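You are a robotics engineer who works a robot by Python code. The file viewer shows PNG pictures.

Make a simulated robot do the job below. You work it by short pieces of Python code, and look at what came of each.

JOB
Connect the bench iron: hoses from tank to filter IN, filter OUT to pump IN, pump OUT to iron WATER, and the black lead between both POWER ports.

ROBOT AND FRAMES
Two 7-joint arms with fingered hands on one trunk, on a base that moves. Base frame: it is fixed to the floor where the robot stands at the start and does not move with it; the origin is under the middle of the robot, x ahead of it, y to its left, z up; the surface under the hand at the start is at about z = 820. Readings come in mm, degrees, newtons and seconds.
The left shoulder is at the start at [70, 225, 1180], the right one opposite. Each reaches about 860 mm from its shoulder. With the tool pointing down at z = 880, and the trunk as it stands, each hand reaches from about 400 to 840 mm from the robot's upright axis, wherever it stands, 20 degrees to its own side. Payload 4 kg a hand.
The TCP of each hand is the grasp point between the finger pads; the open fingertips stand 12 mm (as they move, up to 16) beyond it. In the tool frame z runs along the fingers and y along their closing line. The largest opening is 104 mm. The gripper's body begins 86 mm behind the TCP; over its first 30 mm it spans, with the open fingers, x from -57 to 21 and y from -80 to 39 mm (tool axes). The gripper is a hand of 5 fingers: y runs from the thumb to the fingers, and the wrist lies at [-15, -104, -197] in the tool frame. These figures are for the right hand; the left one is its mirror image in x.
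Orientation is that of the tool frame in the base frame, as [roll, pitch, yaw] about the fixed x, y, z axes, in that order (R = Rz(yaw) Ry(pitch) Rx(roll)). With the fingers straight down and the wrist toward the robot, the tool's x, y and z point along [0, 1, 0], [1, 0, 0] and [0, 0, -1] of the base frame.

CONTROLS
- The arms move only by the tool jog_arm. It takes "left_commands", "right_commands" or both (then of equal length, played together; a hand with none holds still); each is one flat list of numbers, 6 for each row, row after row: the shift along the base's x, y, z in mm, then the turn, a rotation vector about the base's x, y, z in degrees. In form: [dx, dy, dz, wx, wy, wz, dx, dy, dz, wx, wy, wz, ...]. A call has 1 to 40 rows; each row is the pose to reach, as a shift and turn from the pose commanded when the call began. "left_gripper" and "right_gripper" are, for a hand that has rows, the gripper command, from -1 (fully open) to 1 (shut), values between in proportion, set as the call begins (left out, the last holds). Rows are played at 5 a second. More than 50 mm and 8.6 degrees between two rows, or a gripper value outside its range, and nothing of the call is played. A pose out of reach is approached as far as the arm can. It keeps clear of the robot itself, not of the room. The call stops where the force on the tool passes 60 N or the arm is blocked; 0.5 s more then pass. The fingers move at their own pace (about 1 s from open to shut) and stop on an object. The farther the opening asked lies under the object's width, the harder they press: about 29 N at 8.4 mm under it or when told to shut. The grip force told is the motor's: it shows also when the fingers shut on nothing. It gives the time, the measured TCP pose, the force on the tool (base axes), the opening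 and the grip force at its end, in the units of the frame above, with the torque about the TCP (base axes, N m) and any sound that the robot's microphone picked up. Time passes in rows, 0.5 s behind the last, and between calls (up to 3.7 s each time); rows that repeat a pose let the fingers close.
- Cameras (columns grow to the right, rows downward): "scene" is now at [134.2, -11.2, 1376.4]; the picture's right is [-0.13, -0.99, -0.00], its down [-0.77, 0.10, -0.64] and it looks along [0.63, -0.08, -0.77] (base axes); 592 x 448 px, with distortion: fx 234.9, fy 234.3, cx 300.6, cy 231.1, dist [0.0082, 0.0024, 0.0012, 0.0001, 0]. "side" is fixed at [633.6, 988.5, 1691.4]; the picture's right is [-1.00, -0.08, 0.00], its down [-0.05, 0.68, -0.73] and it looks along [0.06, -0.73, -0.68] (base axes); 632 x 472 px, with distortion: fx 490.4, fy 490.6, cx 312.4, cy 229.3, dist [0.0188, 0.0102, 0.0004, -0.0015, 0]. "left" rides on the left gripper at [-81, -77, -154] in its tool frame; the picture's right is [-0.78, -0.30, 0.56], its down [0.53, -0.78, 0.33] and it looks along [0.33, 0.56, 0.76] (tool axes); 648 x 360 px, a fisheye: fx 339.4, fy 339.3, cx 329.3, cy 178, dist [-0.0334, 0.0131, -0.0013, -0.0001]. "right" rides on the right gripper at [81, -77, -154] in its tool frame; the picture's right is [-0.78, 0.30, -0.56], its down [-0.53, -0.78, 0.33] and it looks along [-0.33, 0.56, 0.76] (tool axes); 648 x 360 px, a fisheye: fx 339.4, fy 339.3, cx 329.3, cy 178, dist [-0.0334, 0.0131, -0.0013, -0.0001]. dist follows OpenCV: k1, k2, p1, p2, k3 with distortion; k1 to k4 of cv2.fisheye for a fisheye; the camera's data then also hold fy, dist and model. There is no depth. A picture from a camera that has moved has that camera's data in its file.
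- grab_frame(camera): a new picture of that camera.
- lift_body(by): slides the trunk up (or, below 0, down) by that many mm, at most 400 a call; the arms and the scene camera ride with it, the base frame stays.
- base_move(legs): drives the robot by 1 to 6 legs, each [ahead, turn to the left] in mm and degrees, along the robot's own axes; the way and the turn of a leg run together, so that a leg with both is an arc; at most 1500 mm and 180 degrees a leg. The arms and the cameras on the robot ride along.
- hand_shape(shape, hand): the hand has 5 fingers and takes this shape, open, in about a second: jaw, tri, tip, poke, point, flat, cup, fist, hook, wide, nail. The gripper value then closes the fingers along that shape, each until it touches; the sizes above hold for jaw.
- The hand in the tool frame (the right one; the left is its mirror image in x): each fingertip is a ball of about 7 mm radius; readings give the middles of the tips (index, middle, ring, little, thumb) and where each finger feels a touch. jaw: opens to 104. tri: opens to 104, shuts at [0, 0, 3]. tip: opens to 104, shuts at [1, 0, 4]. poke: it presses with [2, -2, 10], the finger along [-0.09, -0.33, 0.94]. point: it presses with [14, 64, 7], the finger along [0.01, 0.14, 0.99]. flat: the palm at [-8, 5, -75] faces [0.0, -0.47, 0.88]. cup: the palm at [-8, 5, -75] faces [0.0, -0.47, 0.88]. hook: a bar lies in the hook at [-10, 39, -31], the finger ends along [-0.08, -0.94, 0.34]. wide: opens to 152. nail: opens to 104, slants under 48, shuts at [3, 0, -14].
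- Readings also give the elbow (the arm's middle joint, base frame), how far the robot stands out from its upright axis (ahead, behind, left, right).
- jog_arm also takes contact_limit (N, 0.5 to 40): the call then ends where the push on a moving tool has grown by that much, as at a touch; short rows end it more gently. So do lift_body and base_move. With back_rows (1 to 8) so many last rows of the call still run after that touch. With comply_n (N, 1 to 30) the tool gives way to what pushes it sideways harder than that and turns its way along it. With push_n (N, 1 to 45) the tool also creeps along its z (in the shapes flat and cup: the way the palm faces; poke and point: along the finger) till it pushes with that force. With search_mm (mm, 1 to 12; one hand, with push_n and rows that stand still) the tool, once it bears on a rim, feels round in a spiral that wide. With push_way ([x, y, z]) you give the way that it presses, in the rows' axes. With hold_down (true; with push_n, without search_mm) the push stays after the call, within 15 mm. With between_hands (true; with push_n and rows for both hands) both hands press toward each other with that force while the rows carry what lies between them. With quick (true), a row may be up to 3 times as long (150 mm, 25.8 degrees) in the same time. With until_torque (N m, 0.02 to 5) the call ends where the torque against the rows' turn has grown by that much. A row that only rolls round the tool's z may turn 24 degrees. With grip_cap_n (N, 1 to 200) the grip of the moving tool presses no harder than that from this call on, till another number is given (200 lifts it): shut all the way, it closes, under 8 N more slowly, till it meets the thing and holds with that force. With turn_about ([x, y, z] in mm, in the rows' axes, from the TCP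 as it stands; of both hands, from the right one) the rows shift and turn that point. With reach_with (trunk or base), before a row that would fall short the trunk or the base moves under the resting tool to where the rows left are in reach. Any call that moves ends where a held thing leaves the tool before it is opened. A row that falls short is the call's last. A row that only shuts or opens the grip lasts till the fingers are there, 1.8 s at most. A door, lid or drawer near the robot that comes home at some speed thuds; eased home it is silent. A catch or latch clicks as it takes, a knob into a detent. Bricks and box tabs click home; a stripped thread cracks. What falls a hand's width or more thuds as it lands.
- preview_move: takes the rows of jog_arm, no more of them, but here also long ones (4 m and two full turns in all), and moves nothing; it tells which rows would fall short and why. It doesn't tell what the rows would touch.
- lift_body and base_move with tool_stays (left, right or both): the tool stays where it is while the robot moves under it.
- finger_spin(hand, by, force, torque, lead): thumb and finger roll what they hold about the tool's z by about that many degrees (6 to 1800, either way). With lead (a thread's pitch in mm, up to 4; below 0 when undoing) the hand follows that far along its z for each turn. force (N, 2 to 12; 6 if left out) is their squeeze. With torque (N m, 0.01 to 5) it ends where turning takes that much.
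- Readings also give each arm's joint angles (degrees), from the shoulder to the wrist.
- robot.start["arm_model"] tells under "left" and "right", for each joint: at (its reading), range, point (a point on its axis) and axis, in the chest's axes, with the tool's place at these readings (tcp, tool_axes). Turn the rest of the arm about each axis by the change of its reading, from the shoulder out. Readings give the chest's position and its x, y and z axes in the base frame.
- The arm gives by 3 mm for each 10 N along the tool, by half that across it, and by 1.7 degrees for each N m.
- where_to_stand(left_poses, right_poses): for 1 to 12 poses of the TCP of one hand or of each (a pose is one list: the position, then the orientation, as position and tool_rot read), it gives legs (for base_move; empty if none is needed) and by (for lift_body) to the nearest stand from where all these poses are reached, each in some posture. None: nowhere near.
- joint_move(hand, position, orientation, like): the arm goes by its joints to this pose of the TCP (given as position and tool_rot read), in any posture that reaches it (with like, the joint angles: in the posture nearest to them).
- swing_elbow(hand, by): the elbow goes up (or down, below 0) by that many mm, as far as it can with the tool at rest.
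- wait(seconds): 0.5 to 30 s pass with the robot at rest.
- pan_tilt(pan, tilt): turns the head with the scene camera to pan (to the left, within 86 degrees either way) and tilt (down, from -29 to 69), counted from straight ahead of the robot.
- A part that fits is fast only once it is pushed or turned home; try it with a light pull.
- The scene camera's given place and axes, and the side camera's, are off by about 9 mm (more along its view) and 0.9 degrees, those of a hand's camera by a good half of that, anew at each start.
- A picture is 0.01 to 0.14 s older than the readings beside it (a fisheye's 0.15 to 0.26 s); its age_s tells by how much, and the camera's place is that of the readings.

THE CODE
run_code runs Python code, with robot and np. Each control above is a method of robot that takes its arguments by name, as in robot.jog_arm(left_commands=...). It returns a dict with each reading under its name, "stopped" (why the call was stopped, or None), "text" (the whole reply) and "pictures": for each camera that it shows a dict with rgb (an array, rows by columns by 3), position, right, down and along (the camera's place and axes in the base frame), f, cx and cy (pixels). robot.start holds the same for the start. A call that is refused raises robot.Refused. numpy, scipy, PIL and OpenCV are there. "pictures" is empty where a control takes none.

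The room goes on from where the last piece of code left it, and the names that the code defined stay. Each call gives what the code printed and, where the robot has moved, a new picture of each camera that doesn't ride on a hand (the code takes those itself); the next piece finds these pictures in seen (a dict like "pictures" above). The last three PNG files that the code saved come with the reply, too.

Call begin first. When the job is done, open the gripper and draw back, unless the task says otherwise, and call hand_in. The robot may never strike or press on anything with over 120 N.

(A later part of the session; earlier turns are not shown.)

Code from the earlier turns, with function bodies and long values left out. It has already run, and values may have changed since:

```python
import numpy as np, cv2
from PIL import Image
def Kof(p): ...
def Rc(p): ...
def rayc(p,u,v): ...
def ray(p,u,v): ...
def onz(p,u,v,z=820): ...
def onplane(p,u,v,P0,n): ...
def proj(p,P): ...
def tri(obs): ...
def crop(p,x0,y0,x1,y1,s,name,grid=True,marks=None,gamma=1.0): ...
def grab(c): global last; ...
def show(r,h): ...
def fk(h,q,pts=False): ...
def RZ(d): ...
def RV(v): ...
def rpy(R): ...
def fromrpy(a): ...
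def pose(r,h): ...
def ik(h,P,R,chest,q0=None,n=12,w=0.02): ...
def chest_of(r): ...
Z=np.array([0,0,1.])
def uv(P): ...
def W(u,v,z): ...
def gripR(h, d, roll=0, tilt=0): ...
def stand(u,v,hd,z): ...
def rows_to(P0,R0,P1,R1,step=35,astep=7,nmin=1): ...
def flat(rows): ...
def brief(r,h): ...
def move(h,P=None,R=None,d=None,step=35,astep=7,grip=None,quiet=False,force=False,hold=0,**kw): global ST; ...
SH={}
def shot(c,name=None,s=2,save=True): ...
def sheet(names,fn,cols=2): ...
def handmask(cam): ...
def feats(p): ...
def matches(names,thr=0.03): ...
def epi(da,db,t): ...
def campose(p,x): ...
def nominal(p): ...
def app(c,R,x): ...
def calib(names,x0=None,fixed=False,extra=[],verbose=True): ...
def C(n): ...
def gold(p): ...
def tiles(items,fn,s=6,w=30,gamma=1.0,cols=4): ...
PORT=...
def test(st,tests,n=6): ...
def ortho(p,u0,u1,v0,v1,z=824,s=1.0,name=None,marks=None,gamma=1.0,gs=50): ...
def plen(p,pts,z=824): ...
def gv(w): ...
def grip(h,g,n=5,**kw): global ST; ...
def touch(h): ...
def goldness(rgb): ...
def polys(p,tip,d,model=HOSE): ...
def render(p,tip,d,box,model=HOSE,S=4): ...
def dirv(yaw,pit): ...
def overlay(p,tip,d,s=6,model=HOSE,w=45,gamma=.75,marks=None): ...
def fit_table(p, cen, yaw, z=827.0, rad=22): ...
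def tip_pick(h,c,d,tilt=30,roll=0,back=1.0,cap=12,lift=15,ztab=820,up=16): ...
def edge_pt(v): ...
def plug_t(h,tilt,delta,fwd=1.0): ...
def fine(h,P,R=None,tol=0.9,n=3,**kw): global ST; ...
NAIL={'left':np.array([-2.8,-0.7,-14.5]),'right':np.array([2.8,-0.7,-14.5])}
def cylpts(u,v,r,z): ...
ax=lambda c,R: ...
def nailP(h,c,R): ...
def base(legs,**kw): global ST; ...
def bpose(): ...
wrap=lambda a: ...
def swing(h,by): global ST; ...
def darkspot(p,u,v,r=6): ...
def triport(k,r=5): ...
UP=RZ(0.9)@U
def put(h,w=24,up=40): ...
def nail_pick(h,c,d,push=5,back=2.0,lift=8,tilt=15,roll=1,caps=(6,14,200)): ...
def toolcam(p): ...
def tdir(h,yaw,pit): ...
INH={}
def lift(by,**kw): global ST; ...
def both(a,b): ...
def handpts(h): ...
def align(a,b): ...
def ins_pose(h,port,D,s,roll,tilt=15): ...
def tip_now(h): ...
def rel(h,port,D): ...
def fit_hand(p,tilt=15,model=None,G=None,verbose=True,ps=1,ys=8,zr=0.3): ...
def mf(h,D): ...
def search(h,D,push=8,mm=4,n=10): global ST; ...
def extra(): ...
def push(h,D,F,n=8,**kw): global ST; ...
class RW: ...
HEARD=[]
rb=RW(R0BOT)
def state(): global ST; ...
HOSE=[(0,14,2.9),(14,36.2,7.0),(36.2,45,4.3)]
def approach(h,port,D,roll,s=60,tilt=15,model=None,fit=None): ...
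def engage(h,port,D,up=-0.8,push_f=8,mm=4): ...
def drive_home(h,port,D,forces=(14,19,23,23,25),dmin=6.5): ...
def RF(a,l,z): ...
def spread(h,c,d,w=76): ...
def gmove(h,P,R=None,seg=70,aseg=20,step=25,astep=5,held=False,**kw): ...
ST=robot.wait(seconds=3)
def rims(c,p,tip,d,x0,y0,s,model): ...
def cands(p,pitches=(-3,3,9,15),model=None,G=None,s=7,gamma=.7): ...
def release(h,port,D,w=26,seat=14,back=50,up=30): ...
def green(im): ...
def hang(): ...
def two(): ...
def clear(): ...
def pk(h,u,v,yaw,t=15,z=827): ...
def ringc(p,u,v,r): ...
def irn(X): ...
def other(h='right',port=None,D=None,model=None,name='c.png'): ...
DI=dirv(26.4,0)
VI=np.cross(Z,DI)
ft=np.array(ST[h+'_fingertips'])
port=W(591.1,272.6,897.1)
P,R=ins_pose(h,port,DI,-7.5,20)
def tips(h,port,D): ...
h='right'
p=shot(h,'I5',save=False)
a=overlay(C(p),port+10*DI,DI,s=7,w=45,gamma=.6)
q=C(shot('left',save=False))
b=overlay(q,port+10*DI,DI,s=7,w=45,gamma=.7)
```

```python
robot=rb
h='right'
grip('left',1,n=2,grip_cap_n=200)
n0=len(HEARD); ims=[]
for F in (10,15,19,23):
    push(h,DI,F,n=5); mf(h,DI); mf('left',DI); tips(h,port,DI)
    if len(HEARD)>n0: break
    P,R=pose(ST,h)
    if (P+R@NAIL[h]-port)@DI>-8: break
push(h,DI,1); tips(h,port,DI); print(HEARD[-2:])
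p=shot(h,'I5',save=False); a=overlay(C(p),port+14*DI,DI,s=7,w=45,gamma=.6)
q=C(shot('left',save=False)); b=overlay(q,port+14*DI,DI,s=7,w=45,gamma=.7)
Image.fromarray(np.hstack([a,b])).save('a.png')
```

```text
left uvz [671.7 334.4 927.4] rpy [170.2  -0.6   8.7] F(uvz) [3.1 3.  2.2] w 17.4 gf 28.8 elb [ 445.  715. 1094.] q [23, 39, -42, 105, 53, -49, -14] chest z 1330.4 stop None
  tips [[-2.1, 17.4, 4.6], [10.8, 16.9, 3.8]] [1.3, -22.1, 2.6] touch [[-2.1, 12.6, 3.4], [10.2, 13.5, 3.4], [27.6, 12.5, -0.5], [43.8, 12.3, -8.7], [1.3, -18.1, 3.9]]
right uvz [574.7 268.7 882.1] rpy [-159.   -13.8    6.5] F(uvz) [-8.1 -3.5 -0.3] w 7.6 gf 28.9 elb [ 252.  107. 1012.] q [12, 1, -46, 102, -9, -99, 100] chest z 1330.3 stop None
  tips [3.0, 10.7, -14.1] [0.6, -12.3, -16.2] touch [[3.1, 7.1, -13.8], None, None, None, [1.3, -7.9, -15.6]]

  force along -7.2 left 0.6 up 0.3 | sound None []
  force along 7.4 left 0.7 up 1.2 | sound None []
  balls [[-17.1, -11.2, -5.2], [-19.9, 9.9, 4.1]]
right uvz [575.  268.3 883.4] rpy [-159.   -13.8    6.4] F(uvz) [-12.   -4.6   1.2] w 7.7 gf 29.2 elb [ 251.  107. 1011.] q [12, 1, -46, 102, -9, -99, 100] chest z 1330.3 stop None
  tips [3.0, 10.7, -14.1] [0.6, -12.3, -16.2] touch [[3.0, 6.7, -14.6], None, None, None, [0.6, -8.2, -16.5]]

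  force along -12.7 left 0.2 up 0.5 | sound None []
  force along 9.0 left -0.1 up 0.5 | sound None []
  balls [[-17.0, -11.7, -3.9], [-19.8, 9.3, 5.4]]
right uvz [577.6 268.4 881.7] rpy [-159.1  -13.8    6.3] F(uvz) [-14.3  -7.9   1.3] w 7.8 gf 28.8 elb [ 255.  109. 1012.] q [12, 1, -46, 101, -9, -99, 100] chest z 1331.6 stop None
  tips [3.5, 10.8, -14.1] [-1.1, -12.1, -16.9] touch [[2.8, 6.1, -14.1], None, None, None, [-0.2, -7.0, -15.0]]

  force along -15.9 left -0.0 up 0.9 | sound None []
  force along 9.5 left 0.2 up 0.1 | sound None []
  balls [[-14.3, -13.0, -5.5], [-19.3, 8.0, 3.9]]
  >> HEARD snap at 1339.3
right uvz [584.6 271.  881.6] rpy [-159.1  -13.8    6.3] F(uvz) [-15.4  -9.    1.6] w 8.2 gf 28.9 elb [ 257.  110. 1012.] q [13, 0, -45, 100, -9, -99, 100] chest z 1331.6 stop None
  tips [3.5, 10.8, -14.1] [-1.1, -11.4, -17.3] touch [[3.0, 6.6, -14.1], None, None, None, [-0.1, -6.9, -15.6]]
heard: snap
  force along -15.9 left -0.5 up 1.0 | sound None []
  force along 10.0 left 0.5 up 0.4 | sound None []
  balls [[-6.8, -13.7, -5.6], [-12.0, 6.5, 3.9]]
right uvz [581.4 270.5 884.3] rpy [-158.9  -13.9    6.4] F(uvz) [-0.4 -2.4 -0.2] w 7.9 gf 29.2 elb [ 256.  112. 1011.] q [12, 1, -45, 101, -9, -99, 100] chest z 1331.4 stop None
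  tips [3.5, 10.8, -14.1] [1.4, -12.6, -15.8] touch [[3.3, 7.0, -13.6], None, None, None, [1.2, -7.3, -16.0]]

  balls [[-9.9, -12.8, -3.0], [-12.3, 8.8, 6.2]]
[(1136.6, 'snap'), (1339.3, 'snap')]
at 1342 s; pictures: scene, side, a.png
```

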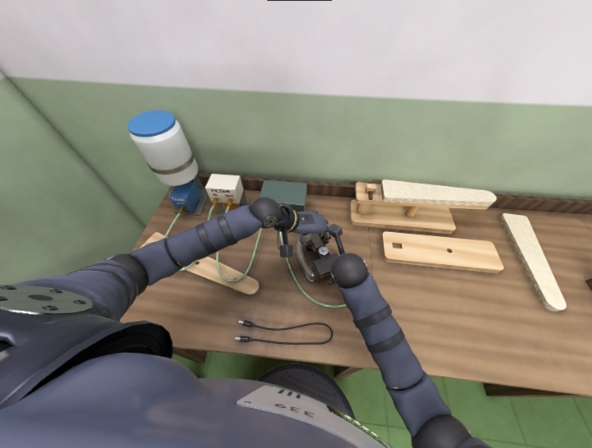

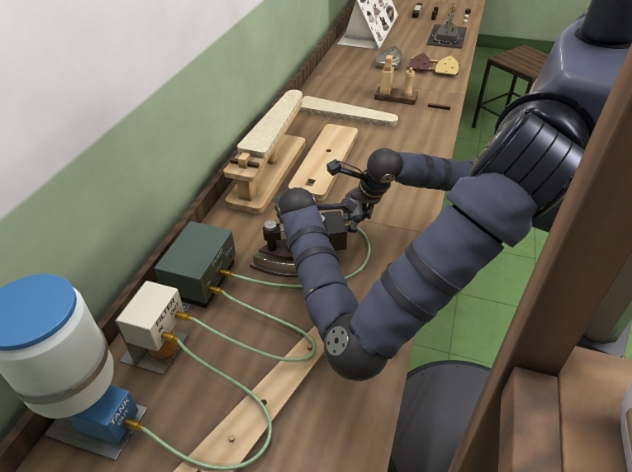

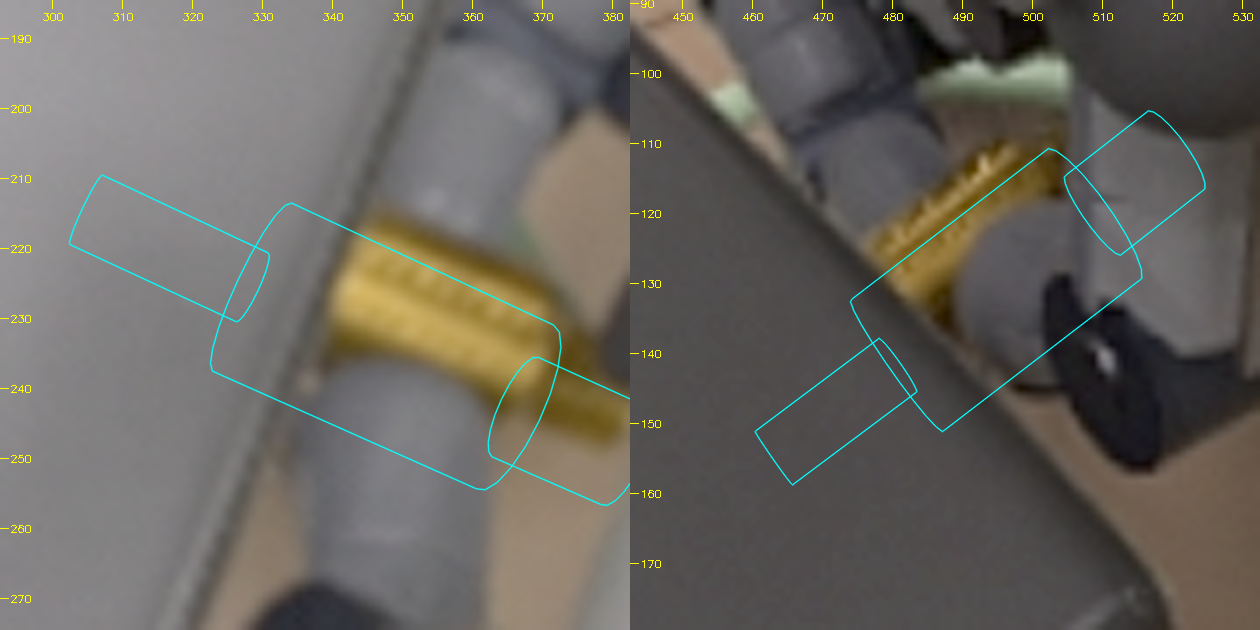

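```python
robot=rb
h='right'
move(h,d=-DI*8,step=1,contact_limit=7,hold=2); tips(h,port,DI); state(); mf(h,DI)
move(h,d=DI*1.0,step=1,hold=1,quiet=True)
grip(h,gv(24),n=5)
zt=pose(ST,h)[1][:,2]; zt=zt-(zt@DI)*DI; zt/=np.linalg.norm(zt)
move(h,d=-DI*4-zt*22,step=4,contact_limit=6)
move(h,d=-DI*45+Z*20,step=12)
gmove(h,W(520,235,915),gripR(h,dirv(35,0),-5,40))
p=shot(h,'P7',save=False)
Image.fromarray(cv2.resize(p['rgb'],None,fx=2,fy=2,interpolation=cv2.INTER_CUBIC)).save('a.png')
q=shot('left','L9',save=False)
Image.fromarray(cv2.resize(q['rgb'],None,fx=2,fy=2,interpolation=cv2.INTER_CUBIC)).save('b.png')
```

```text
right uvz [576.6 270.2 882.4] rpy [-158.8  -13.8    6.6] F(uvz) [ 2.6  0.5 -0.2] w 7.6 gf 28.4 elb [ 255.  106. 1014.] q [12, 1, -45, 102, -9, -99, 100] chest z 1331.3 stop stopped in row 10 (right hand): the force on the tool changed by as much as was asked; the commanded pose now lies on the row's line, as far along as the tool got
  balls [[-13.5, -11.2, -5.6], [-15.7, 9.4, 4.3]]
  force along 2.2 left 0.3 up -0.1 | sound None []
right uvz [577.1 270.3 882.5] rpy [-158.9  -13.9    6.6] F(uvz) [ 1.1 -0.1  1.2] w 24.7 gf 0.0 elb [ 255.  106. 1014.] q [12, 1, -45, 102, -9, -99, 100] chest z 1331.7 stop None
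  tips [[1.8, 20.1, -14.3], [-8.7, -5.1, -47.1]] [3.3, -20.0, -14.2] touch [None, [-11.9, 2.7, -24.6], None, None, None]
right uvz [576.7 261.4 903.5] rpy [-159.   -13.9    6.6] F(uvz) [ 0.4 -0.5  0.1] w 24.7 gf 0.1 elb [ 257.  108. 1011.] q [12, 1, -44, 106, -9, -102, 98] chest z 1331.7 stop None
right uvz [536.4 239.7 924.2] rpy [-159.   -13.9    6.6] F(uvz) [-1.3 -0.4 -0.7] w 24.7 gf 0.1 elb [ 228.   88. 1009.] q [8, 6, -44, 117, -9, -107, 97] chest z 1331.7 stop None
right uvz [520.6 234.2 913.3] rpy [173.3 -39.4  24.9] F(uvz) [-0.5 -1.2  0.2] w 24.7 gf 0.0 elb [ 130.   21. 1018.] q [-5, 22, -59, 120, -44, -75, 118] chest z 1330.8 stop None
at 1354 s; pictures: scene, side, a.png, b.png
```

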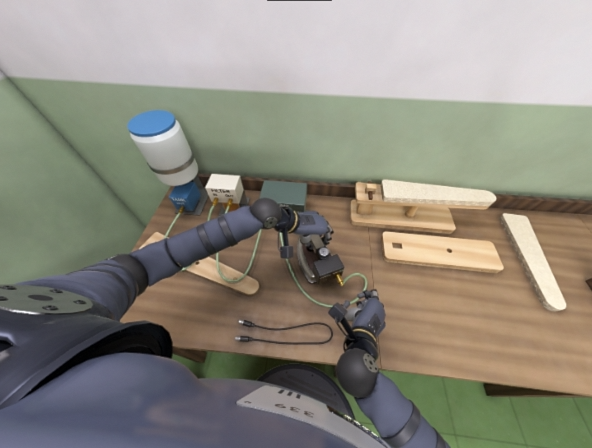

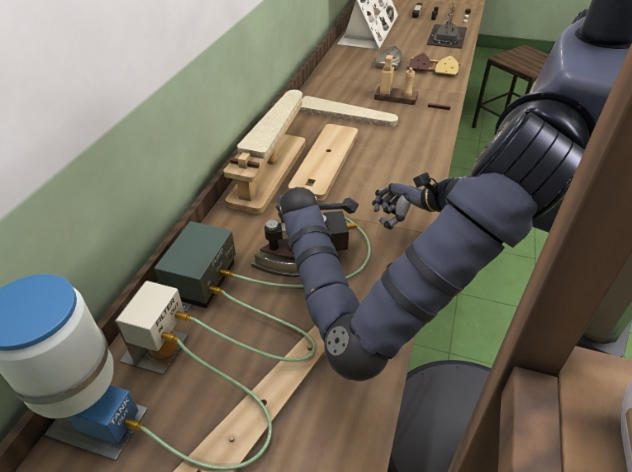

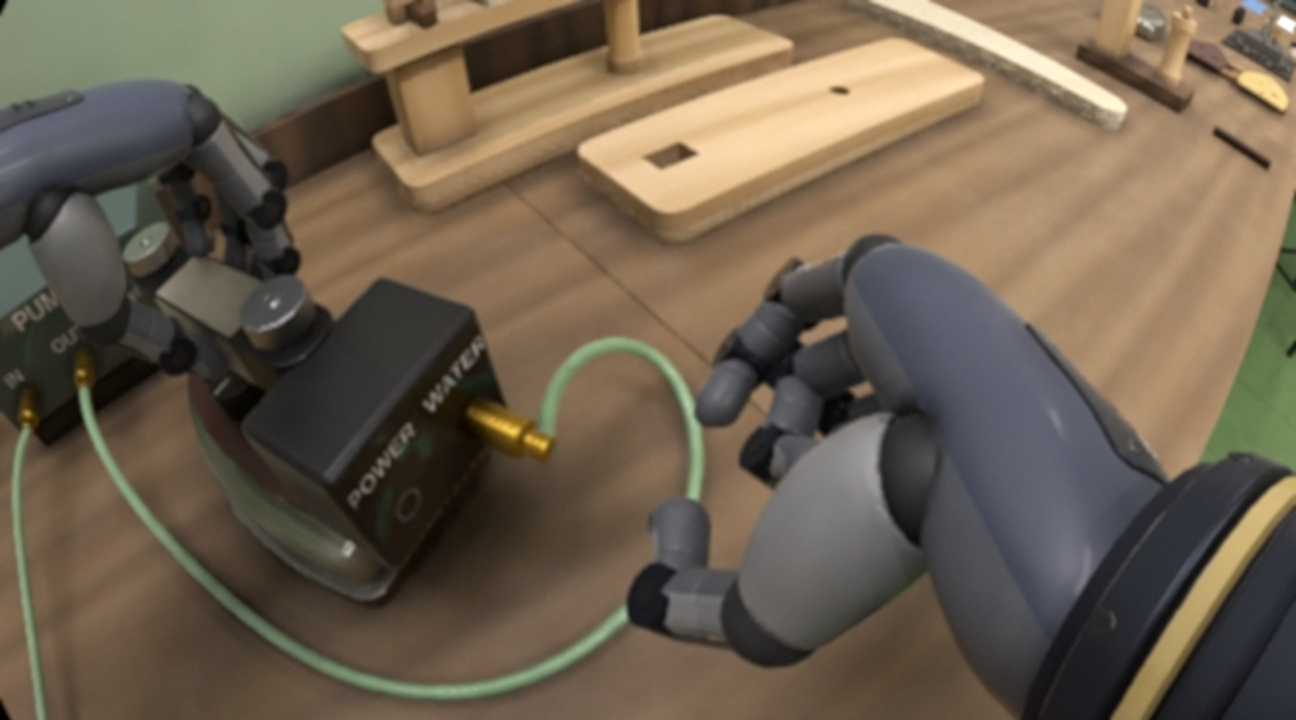

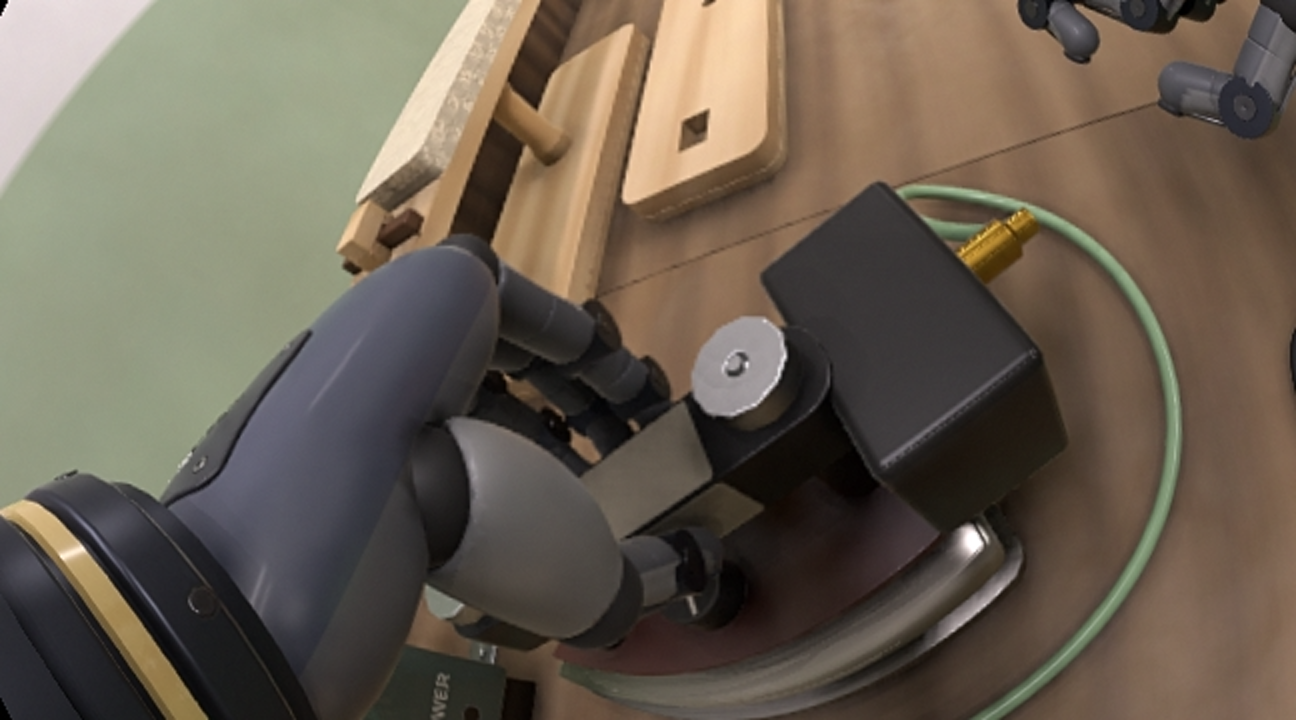

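```python
robot=rb
print(HOSE)
p=SH['P7']; q=SH['L9']
X,e=tri([(C(p),137,151),(C(q),368,182)]); print('rear cap',uv(X),e)
print('front cap',uv(onz(C(p),74,120,950)))
sc=shot('scene',save=False); ortho(sc,380,520,240,580,z=826,s=4,name='a.png',gamma=.7,gs=20)
```

```text
[(0, 14, 2.9), (14, 36.2, 7.0), (36.2, 45, 4.3)]
rear cap [632.9 314.  949.9] [0.3 0.3]
front cap [732.3 364.6 950. ]
at 1355 s; pictures: scene, side, a.png
```

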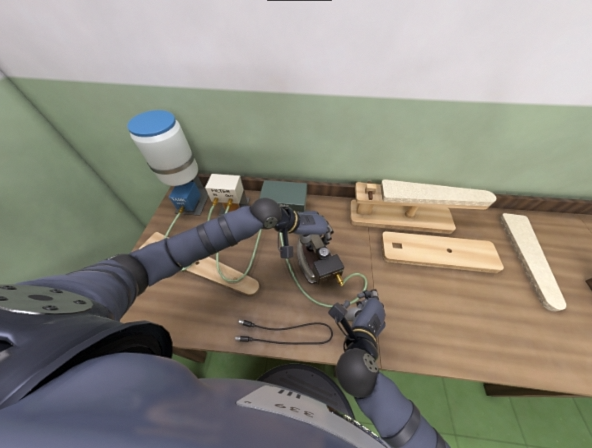

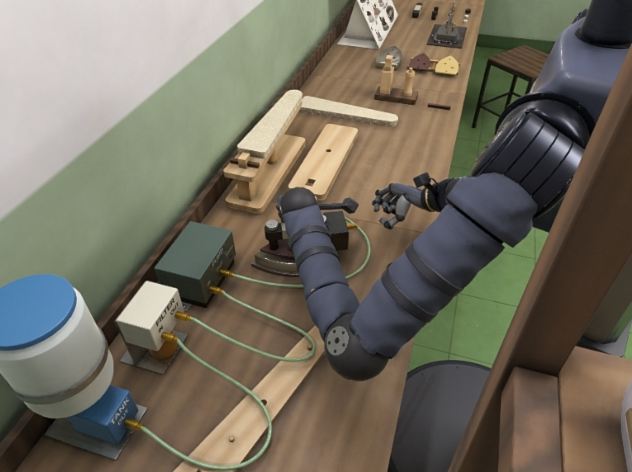

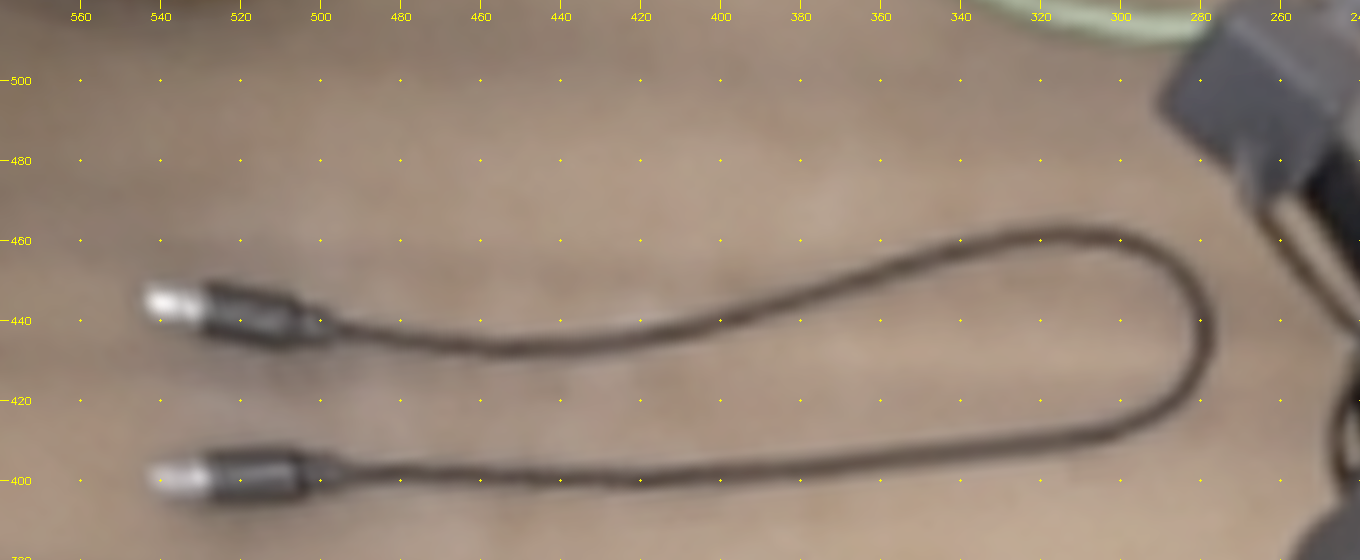

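```python
robot=rb
gmove('right',W(520,150,960),gripR('right',dirv(40,0),5,35))
gmove('right',W(570,60,1030),gripR('right',dirv(60,0),5,35))
h='left'
PH0=pose(ST,h)
move(h,d=1.0*Z,step=1,hold=3); mf(h,DI)
move(h,d=-22*DI-3*VI,step=2.5,contact_limit=28,hold=2); mf(h,DI); touch(h)
move(h,d=-22*DI-3*VI,step=2.5,contact_limit=28,hold=2); mf(h,DI); touch(h)
q=shot('left','L10',save=False)
Image.fromarray(cv2.resize(q['rgb'],None,fx=2,fy=2,interpolation=cv2.INTER_CUBIC)).save('b.png')
```

```text
right uvz [520.3 150.  959.9] rpy [-174.1  -35.1   22. ] F(uvz) [-0.3  0.7 -0.5] w 24.5 gf 0.0 elb [ 144.  -69. 1060.] q [1, 38, -46, 135, -10, -77, 108] chest z 1330.7 stop None
right uvz [ 568.7   59.2 1030. ] rpy [-174.   -34.9   41.8] F(uvz) [ 0.  -0.5 -0.2] w 24.5 gf 0.0 elb [ 166. -170. 1172.] q [17, 61, -36, 128, 36, -56, 86] chest z 1330.3 stop None
left uvz [670.6 333.7 926.9] rpy [170.3  -1.1   8.8] F(uvz) [ 0.2  3.3 -2.6] w 16.7 gf 29.3 elb [ 446.  716. 1090.] q [23, 38, -42, 105, 52, -50, -13] chest z 1330.3 stop None
  force along 1.4 left 2.4 up -2.8 | sound None []
left uvz [657.1 322.7 928.2] rpy [170.4  -1.3   8.9] F(uvz) [ 4.8  4.  -2. ] w 16.6 gf 29.4 elb [ 439.  711. 1084.] q [22, 37, -43, 108, 48, -50, -10] chest z 1330.2 stop None
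  off by 5.2
  force along 6.0 left 1.3 up -2.7 | sound None []
  tips [-5.3, 16.7, 5.2] [0.1, -21.8, 3.1] touch [[-6.0, 12.7, 3.9], [11.9, 11.5, 2.4], [28.2, 12.5, 0.4], [44.1, 11.1, -6.8], [1.1, -18.0, 4.1]]
left uvz [638.9 311.4 928.5] rpy [170.3  -1.3   9. ] F(uvz) [ 4.8  4.9 -0.2] w 16.6 gf 28.5 elb [ 434.  705. 1078.] q [20, 36, -43, 110, 44, -52, -7] chest z 1330.2 stop None
  force along 6.8 left 0.5 up -0.3 | sound None []
  tips [-5.3, 16.7, 5.2] [0.1, -21.8, 3.1] touch [[-6.4, 13.5, 3.6], [12.7, 11.6, 3.3], [28.0, 11.6, -0.2], [44.2, 11.1, -7.2], [1.3, -17.9, 4.0]]
at 1365 s; pictures: scene, side, b.png
```

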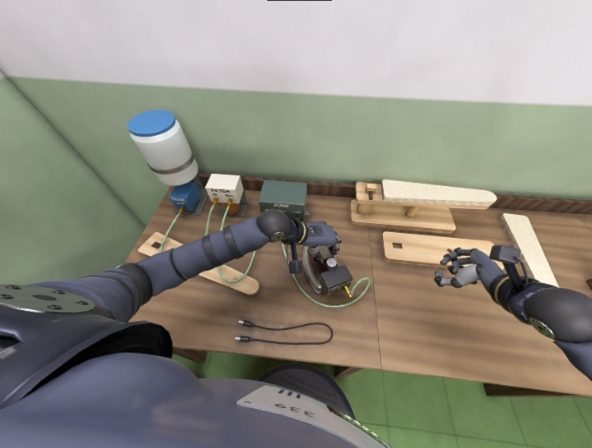

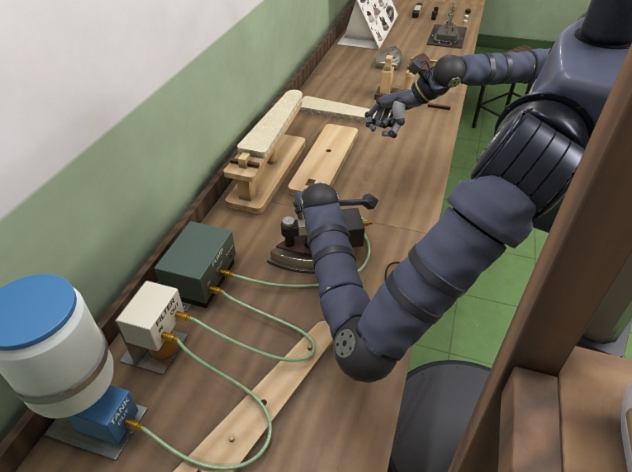

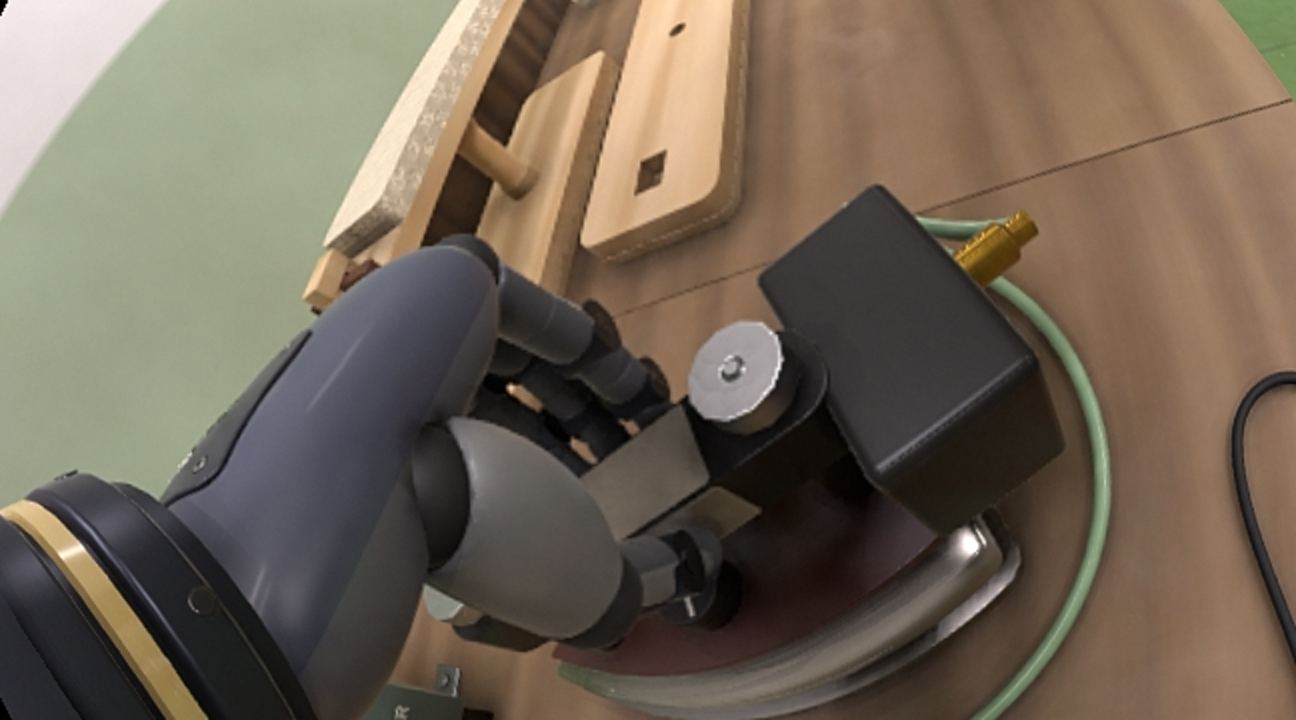

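```python
robot=rb
h='left'
move(h,d=3*DI,step=1.5,hold=2); mf(h,DI)
grip(h,gv(56),n=5)
move(h,d=[0,0,60],step=10,contact_limit=5)
gmove(h,W(660,480,1090),gripR(h,dirv(-110,0),0,25),seg=80)
T=[('near','right',*pk('right',413,515,90)),('near0','right',*pk('right',413,515,90,0)),('far','right',*pk('right',470,515,85))]
for st_ in [(0,341,20,1300),(30,341,25,1330),(0,300,30,1300)]: test(st_,T,n=3)
INH['right']=(np.array([30.3,-2.2,-7.7]),tdir('right',0,15))
T=[('pp','right',*ins_pose('right',PORT['ppow'],UP,s_,15)) for s_ in (50,-14)]
for st_ in [(160,350,5,1300),(160,350,20,1300),(140,350,10,1280)]: test(st_,T,n=3)
```

```text
left uvz [639.1 311.6 928.7] rpy [170.3  -1.1   9. ] F(uvz) [ 2.9  2.4 -2.2] w 16.6 gf 29.3 elb [ 434.  706. 1077.] q [20, 36, -43, 110, 44, -52, -7] chest z 1330.2 stop None
  force along 4.4 left 1.0 up -2.0 | sound None []
left uvz [639.4 311.6 928.4] rpy [170.5  -1.3   8.8] F(uvz) [-0.   0.9  0.2] w 56.4 gf 0.0 elb [ 436.  705. 1077.] q [20, 36, -43, 110, 44, -52, -7] chest z 1330.3 stop None
  tips [[-5.5, 35.1, 4.1], [10.2, 34.7, 4.6]] [-0.5, -36.8, 3.3] touch None
left uvz [637.7 310.4 988.5] rpy [170.1  -1.1   8.9] F(uvz) [ 1.  -0.4  1. ] w 56.4 gf 0.2 elb [ 452.  706. 1091.] q [24, 37, -41, 117, 46, -60, -2] chest z 1330.3 stop None
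left uvz [ 659.5  479.2 1091.1] rpy [179.8  25.1  55.3] F(uvz) [ 0.4 -0.4 -0.9] w 56.4 gf 0.1 elb [ 391.  820. 1163.] q [6, 60, -4, 127, 66, -66, 39] chest z 1329.2 stop None
(0, 341, 20, 1300)
near right [([8, 6, -50, 97, 159, 74, -101], 0, 5, [206.0, 158.0, 976.0]), ([71, -23, 147, 73, -34, -61, -88], 171, 0, [370.0, 363.0, 1184.0])]
near0 right [([1, -13, -35, 90, 139, 77, -124], 0, 10, [133.0, 243.0, 982.0]), ([57, -23, 147, 2, 8, 61, -129], 162, 0, [336.0, 351.0, 1119.0])]
far right [([12, 2, -42, 90, 159, 71, -104], 0, 5, [216.0, 186.0, 979.0]), ([170, 147, 147, 110, -164, 30, -116], 175, 0, [170.0, -18.0, 1019.0])]
(30, 341, 25, 1330)
near right [([2, 7, -49, 97, 153, 71, -96], 0, 11, [223.0, 152.0, 1002.0]), ([170, 147, 141, 93, -113, -1, -172], 171, 0, [229.0, -1.0, 1048.0])]
near0 right [([1, -5, -42, 91, 143, 81, -111], 0, 18, [190.0, 211.0, 1002.0]), ([71, -23, 147, 74, -41, -47, -82], 189, 0, [398.0, 396.0, 1216.0])]
far right [([6, 5, -43, 92, 155, 70, -97], 0, 9, [240.0, 174.0, 1004.0]), ([170, 147, 145, 93, -111, -1, -172], 181, 0, [231.0, -1.0, 1049.0])]
(0, 300, 30, 1300)
near right [([5, 4, -43, 97, 154, 75, -100], 0, 10, [218.0, 155.0, 973.0]), ([74, -23, 147, 45, 64, 32, -172], 175, 0, [365.0, 389.0, 1197.0])]
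near0 right [([3, -12, -32, 90, 139, 81, -119], 0, 11, [162.0, 225.0, 981.0]), ([57, -23, 129, 2, -164, -67, 66], 146, 0, [335.0, 366.0, 1122.0])]
far right [([9, 1, -35, 91, 155, 73, -102], 0, 9, [229.0, 179.0, 977.0]), ([79, -23, 147, 74, -39, -41, -70], 135, 0, [372.0, 393.0, 1224.0])]
(160, 350, 5, 1300)
pp right [([37, -23, -22, 49, 151, 94, -49], 0, 0, [430.0, 284.0, 1069.0]), ([66, -23, 140, 2, -164, -74, 129], 69, 0, [515.0, 273.0, 1162.0])]
pp right [([67, -23, 136, 2, -164, -68, 131], 38, 0, [517.0, 272.0, 1166.0]), ([55, -23, -26, 19, 164, 80, -43], 6, 0, [494.0, 291.0, 1145.0])]
(160, 350, 20, 1300)
pp right [([26, -23, 3, 71, 132, 95, -62], 0, 0, [401.0, 334.0, 1035.0]), ([81, -23, 147, 38, -164, -62, 130], 66, 0, [545.0, 377.0, 1236.0])]
pp right [([40, -23, 17, 53, 126, 86, -62], 0, 0, [458.0, 350.0, 1077.0]), ([81, -23, 147, 37, 8, 56, -44], 23, 0, [546.0, 378.0, 1237.0])]
(140, 350, 10, 1280)
pp right [([36, -23, -11, 55, 142, 96, -55], 0, 0, [416.0, 305.0, 1048.0]), ([68, -23, 147, 2, 2, 80, -44], 45, 0, [503.0, 306.0, 1150.0])]
pp right [([56, -23, 2, 22, 139, 82, -50], 0, 0, [485.0, 313.0, 1127.0]), ([67, -22, -17, 2, -19, -75, 138], 3, 0, [508.0, 317.0, 1179.0])]
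at 1375 s; pictures: scene, side
```

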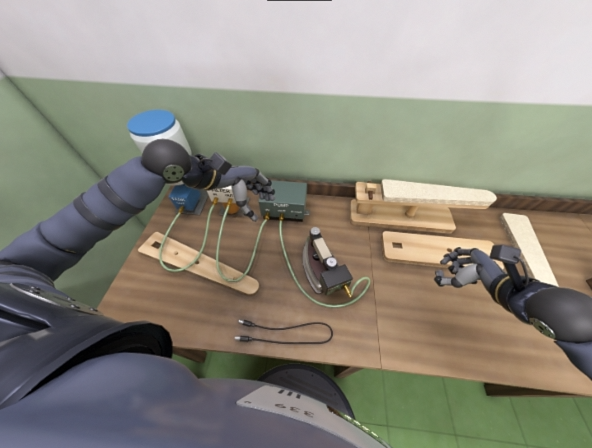

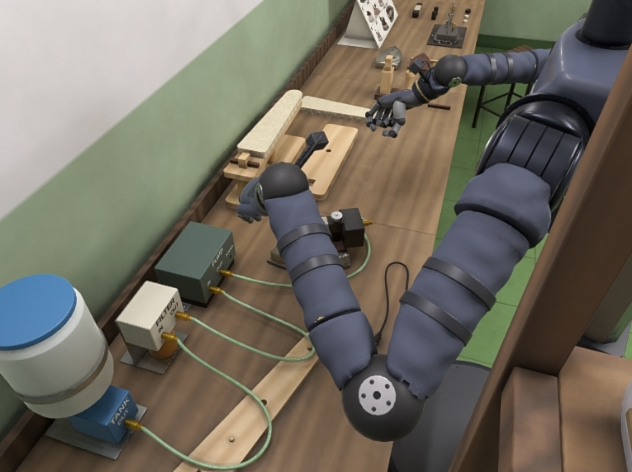

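```python
robot=rb
h='left'
swing(h,-130)
gmove(h,W(680,430,1090),gripR(h,dirv(-75,0),0,35),seg=80)
swing(h,-60)
for st_ in [(162,353,23,1252),(162,353,23,1320),(150,353,12,1300),(130,353,20,1300)]:
    for s_ in (45,-14):
        P,R=ins_pose('right',PORT['ppow'],UP,s_,15)
        o=ik('right',P,R,stand(*st_),q0=[50,4,-45,63,20,-106,150])[0]; print(st_,s_,np.round(o[0]),round(o[1]),round(o[2]),uv(o[3]))
for st_ in [(20,341,23,1320),(20,341,23,1270)]:
    P,R=pk('right',413,515,90)
    o=ik('right',P,R,stand(*st_),q0=[15,20,-60,100,-10,-75,95])[0]; print(st_,np.round(o[0]),round(o[1]),round(o[2]),uv(o[3]))
print(ST['stands out'])
```

```text
left uvz [ 659.8  478.8 1090.8] rpy [179.8  25.1  55.3] F(uvz) [-1.1  0.2 -0.5] w 56.4 gf 0.1 elb [ 387.  675. 1040.] q [10, 25, 14, 127, 52, -98, 19] chest z 1330.1 stop None
left uvz [ 679.1  431.3 1090.1] rpy [179.7  35.2  90.4] F(uvz) [-0.2  0.4  0.2] w 56.4 gf 0.1 elb [ 353.  609. 1014.] q [6, 12, 3, 136, 16, -92, 51] chest z 1330.1 stop None
left uvz [ 679.   431.1 1090.1] rpy [179.7  35.2  90.3] F(uvz) [ 0.5 -0.4 -0.1] w 56.4 gf 0.1 elb [ 352.  579. 1005.] q [6, 6, 6, 136, 14, -94, 45] chest z 1329.8 stop None
(162, 353, 23, 1252) 45 [  41.   15.  -48.   81.   16. -115.  154.] 0 0 [ 545.6  195.  1017.1]
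(162, 353, 23, 1252) -14 [  48.   13.  -47.   66.   17. -107.  149.] 0 8 [ 566.5  215.9 1042.9]
(162, 353, 23, 1320) 45 [  38.   13.  -50.   72.   14. -104.  155.] 0 11 [ 530.7  200.3 1071.8]
(162, 353, 23, 1320) -14 [ 45.  10. -49.  56.  15. -96. 150.] 0 19 [ 553.2  228.6 1098.6]
(150, 353, 12, 1300) 45 [  46.   -1.  -55.   57.   13. -100.  150.] 0 15 [ 501.8  219.7 1080.9]
(150, 353, 12, 1300) -14 [ 56.  -8. -53.  32.  14. -88. 144.] 0 15 [ 521.1  265.2 1127.2]
(130, 353, 20, 1300) 45 [  44.    9.  -50.   63.   14. -102.  151.] 0 13 [ 508.3  214.5 1073.6]
(130, 353, 20, 1300) -14 [ 53.   4. -50.  42.  15. -92. 145.] 0 23 [ 528.8  252.3 1110.2]
(20, 341, 23, 1320) [ 16.  14. -64.  97. -17. -77.  96.] 0 37 [ 285.2  141.  1010.1]
(20, 341, 23, 1270) [ 17.  15. -63. 105. -14. -85.  92.] 0 30 [295.3 142.2 963.9]
[532.0, 270.0, 317.0, 587.0]
at 1380 s; pictures: scene, side
```

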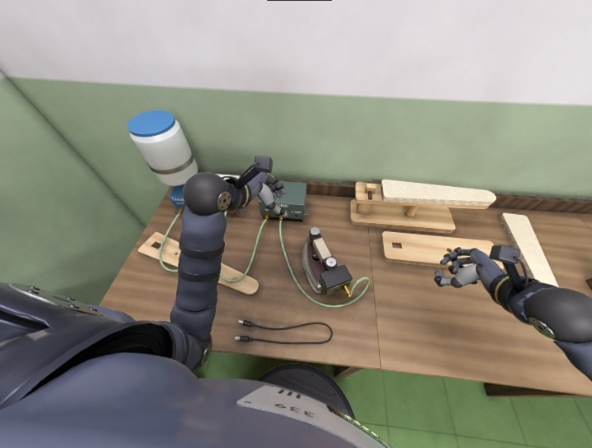

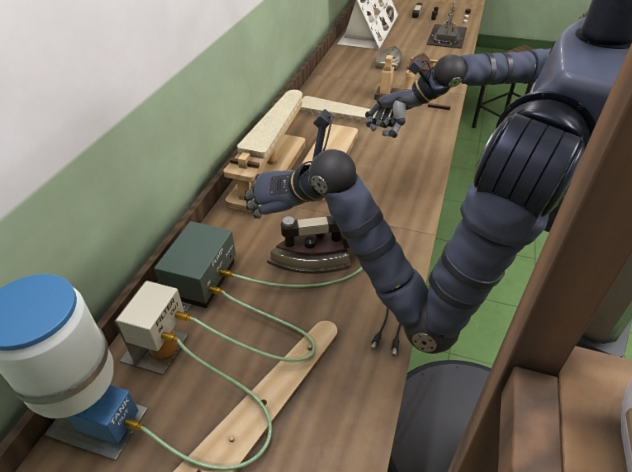

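```python
robot=rb
base([[0,18],[-145,0],[0,18]]); robot.pan_tilt(pan=0,tilt=55); state(); brief(ST,'left'); brief(ST,'right')
h='right'
gmove(h,W(470,400,990),gripR(h,dirv(90,0),0,25),seg=80)
gmove(h,W(445,490,880),gripR(h,dirv(90,0),0,15),seg=70,hold=2)
p=shot(h,'E0',save=False)
Image.fromarray(cv2.resize(p['rgb'],None,fx=2,fy=2,interpolation=cv2.INTER_CUBIC)).save('a.png')
ortho(C(p),360,490,470,570,z=826.5,s=8,name='b.png',gamma=.6,gs=10)
```

```text
base uv [ 11.5 345.9] heading 21.8 stop None
left uvz [ 383.2  713.9 1089.2] rpy [179.7  35.1 126.6] F(uvz) [ 0.6 -0.3  0.6] w 56.4 gf 0.1 elb [  33.  633. 1008.] q [7, 6, 5, 136, 14, -94, 45] chest z 1330.0 stop None
right uvz [ 512.9  348.2 1029.9] rpy [-174.   -34.8   77.9] F(uvz) [-0.8 -1.3 -0.2] w 24.5 gf 0.1 elb [ 326.  -79. 1168.] q [17, 61, -36, 129, 36, -56, 86] chest z 1330.0 stop None
right uvz [ 512.6  348.2 1030. ] rpy [-173.9  -35.    78. ] F(uvz) [0.  1.  0.2] w 24.5 gf 0.1 elb [ 288.  -46. 1105.] q [6, 48, -18, 129, 37, -65, 71] chest z 1329.8 stop None
right uvz [469.6 401.4 991. ] rpy [-179.9  -24.8   75.4] F(uvz) [0.3 0.7 0.1] w 24.5 gf 0.0 elb [ 278.   26. 1050.] q [8, 32, -36, 131, 5, -82, 78] chest z 1330.5 stop None
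right uvz [446.3 488.7 878.9] rpy [179.8 -14.9  75.4] F(uvz) [-0.5  0.2  0.1] w 24.5 gf 0.2 elb [ 260.  128. 1016.] q [12, 14, -51, 106, -14, -80, 80] chest z 1329.8 stop None
at 1391 s; pictures: scene, side, a.png, b.png
```

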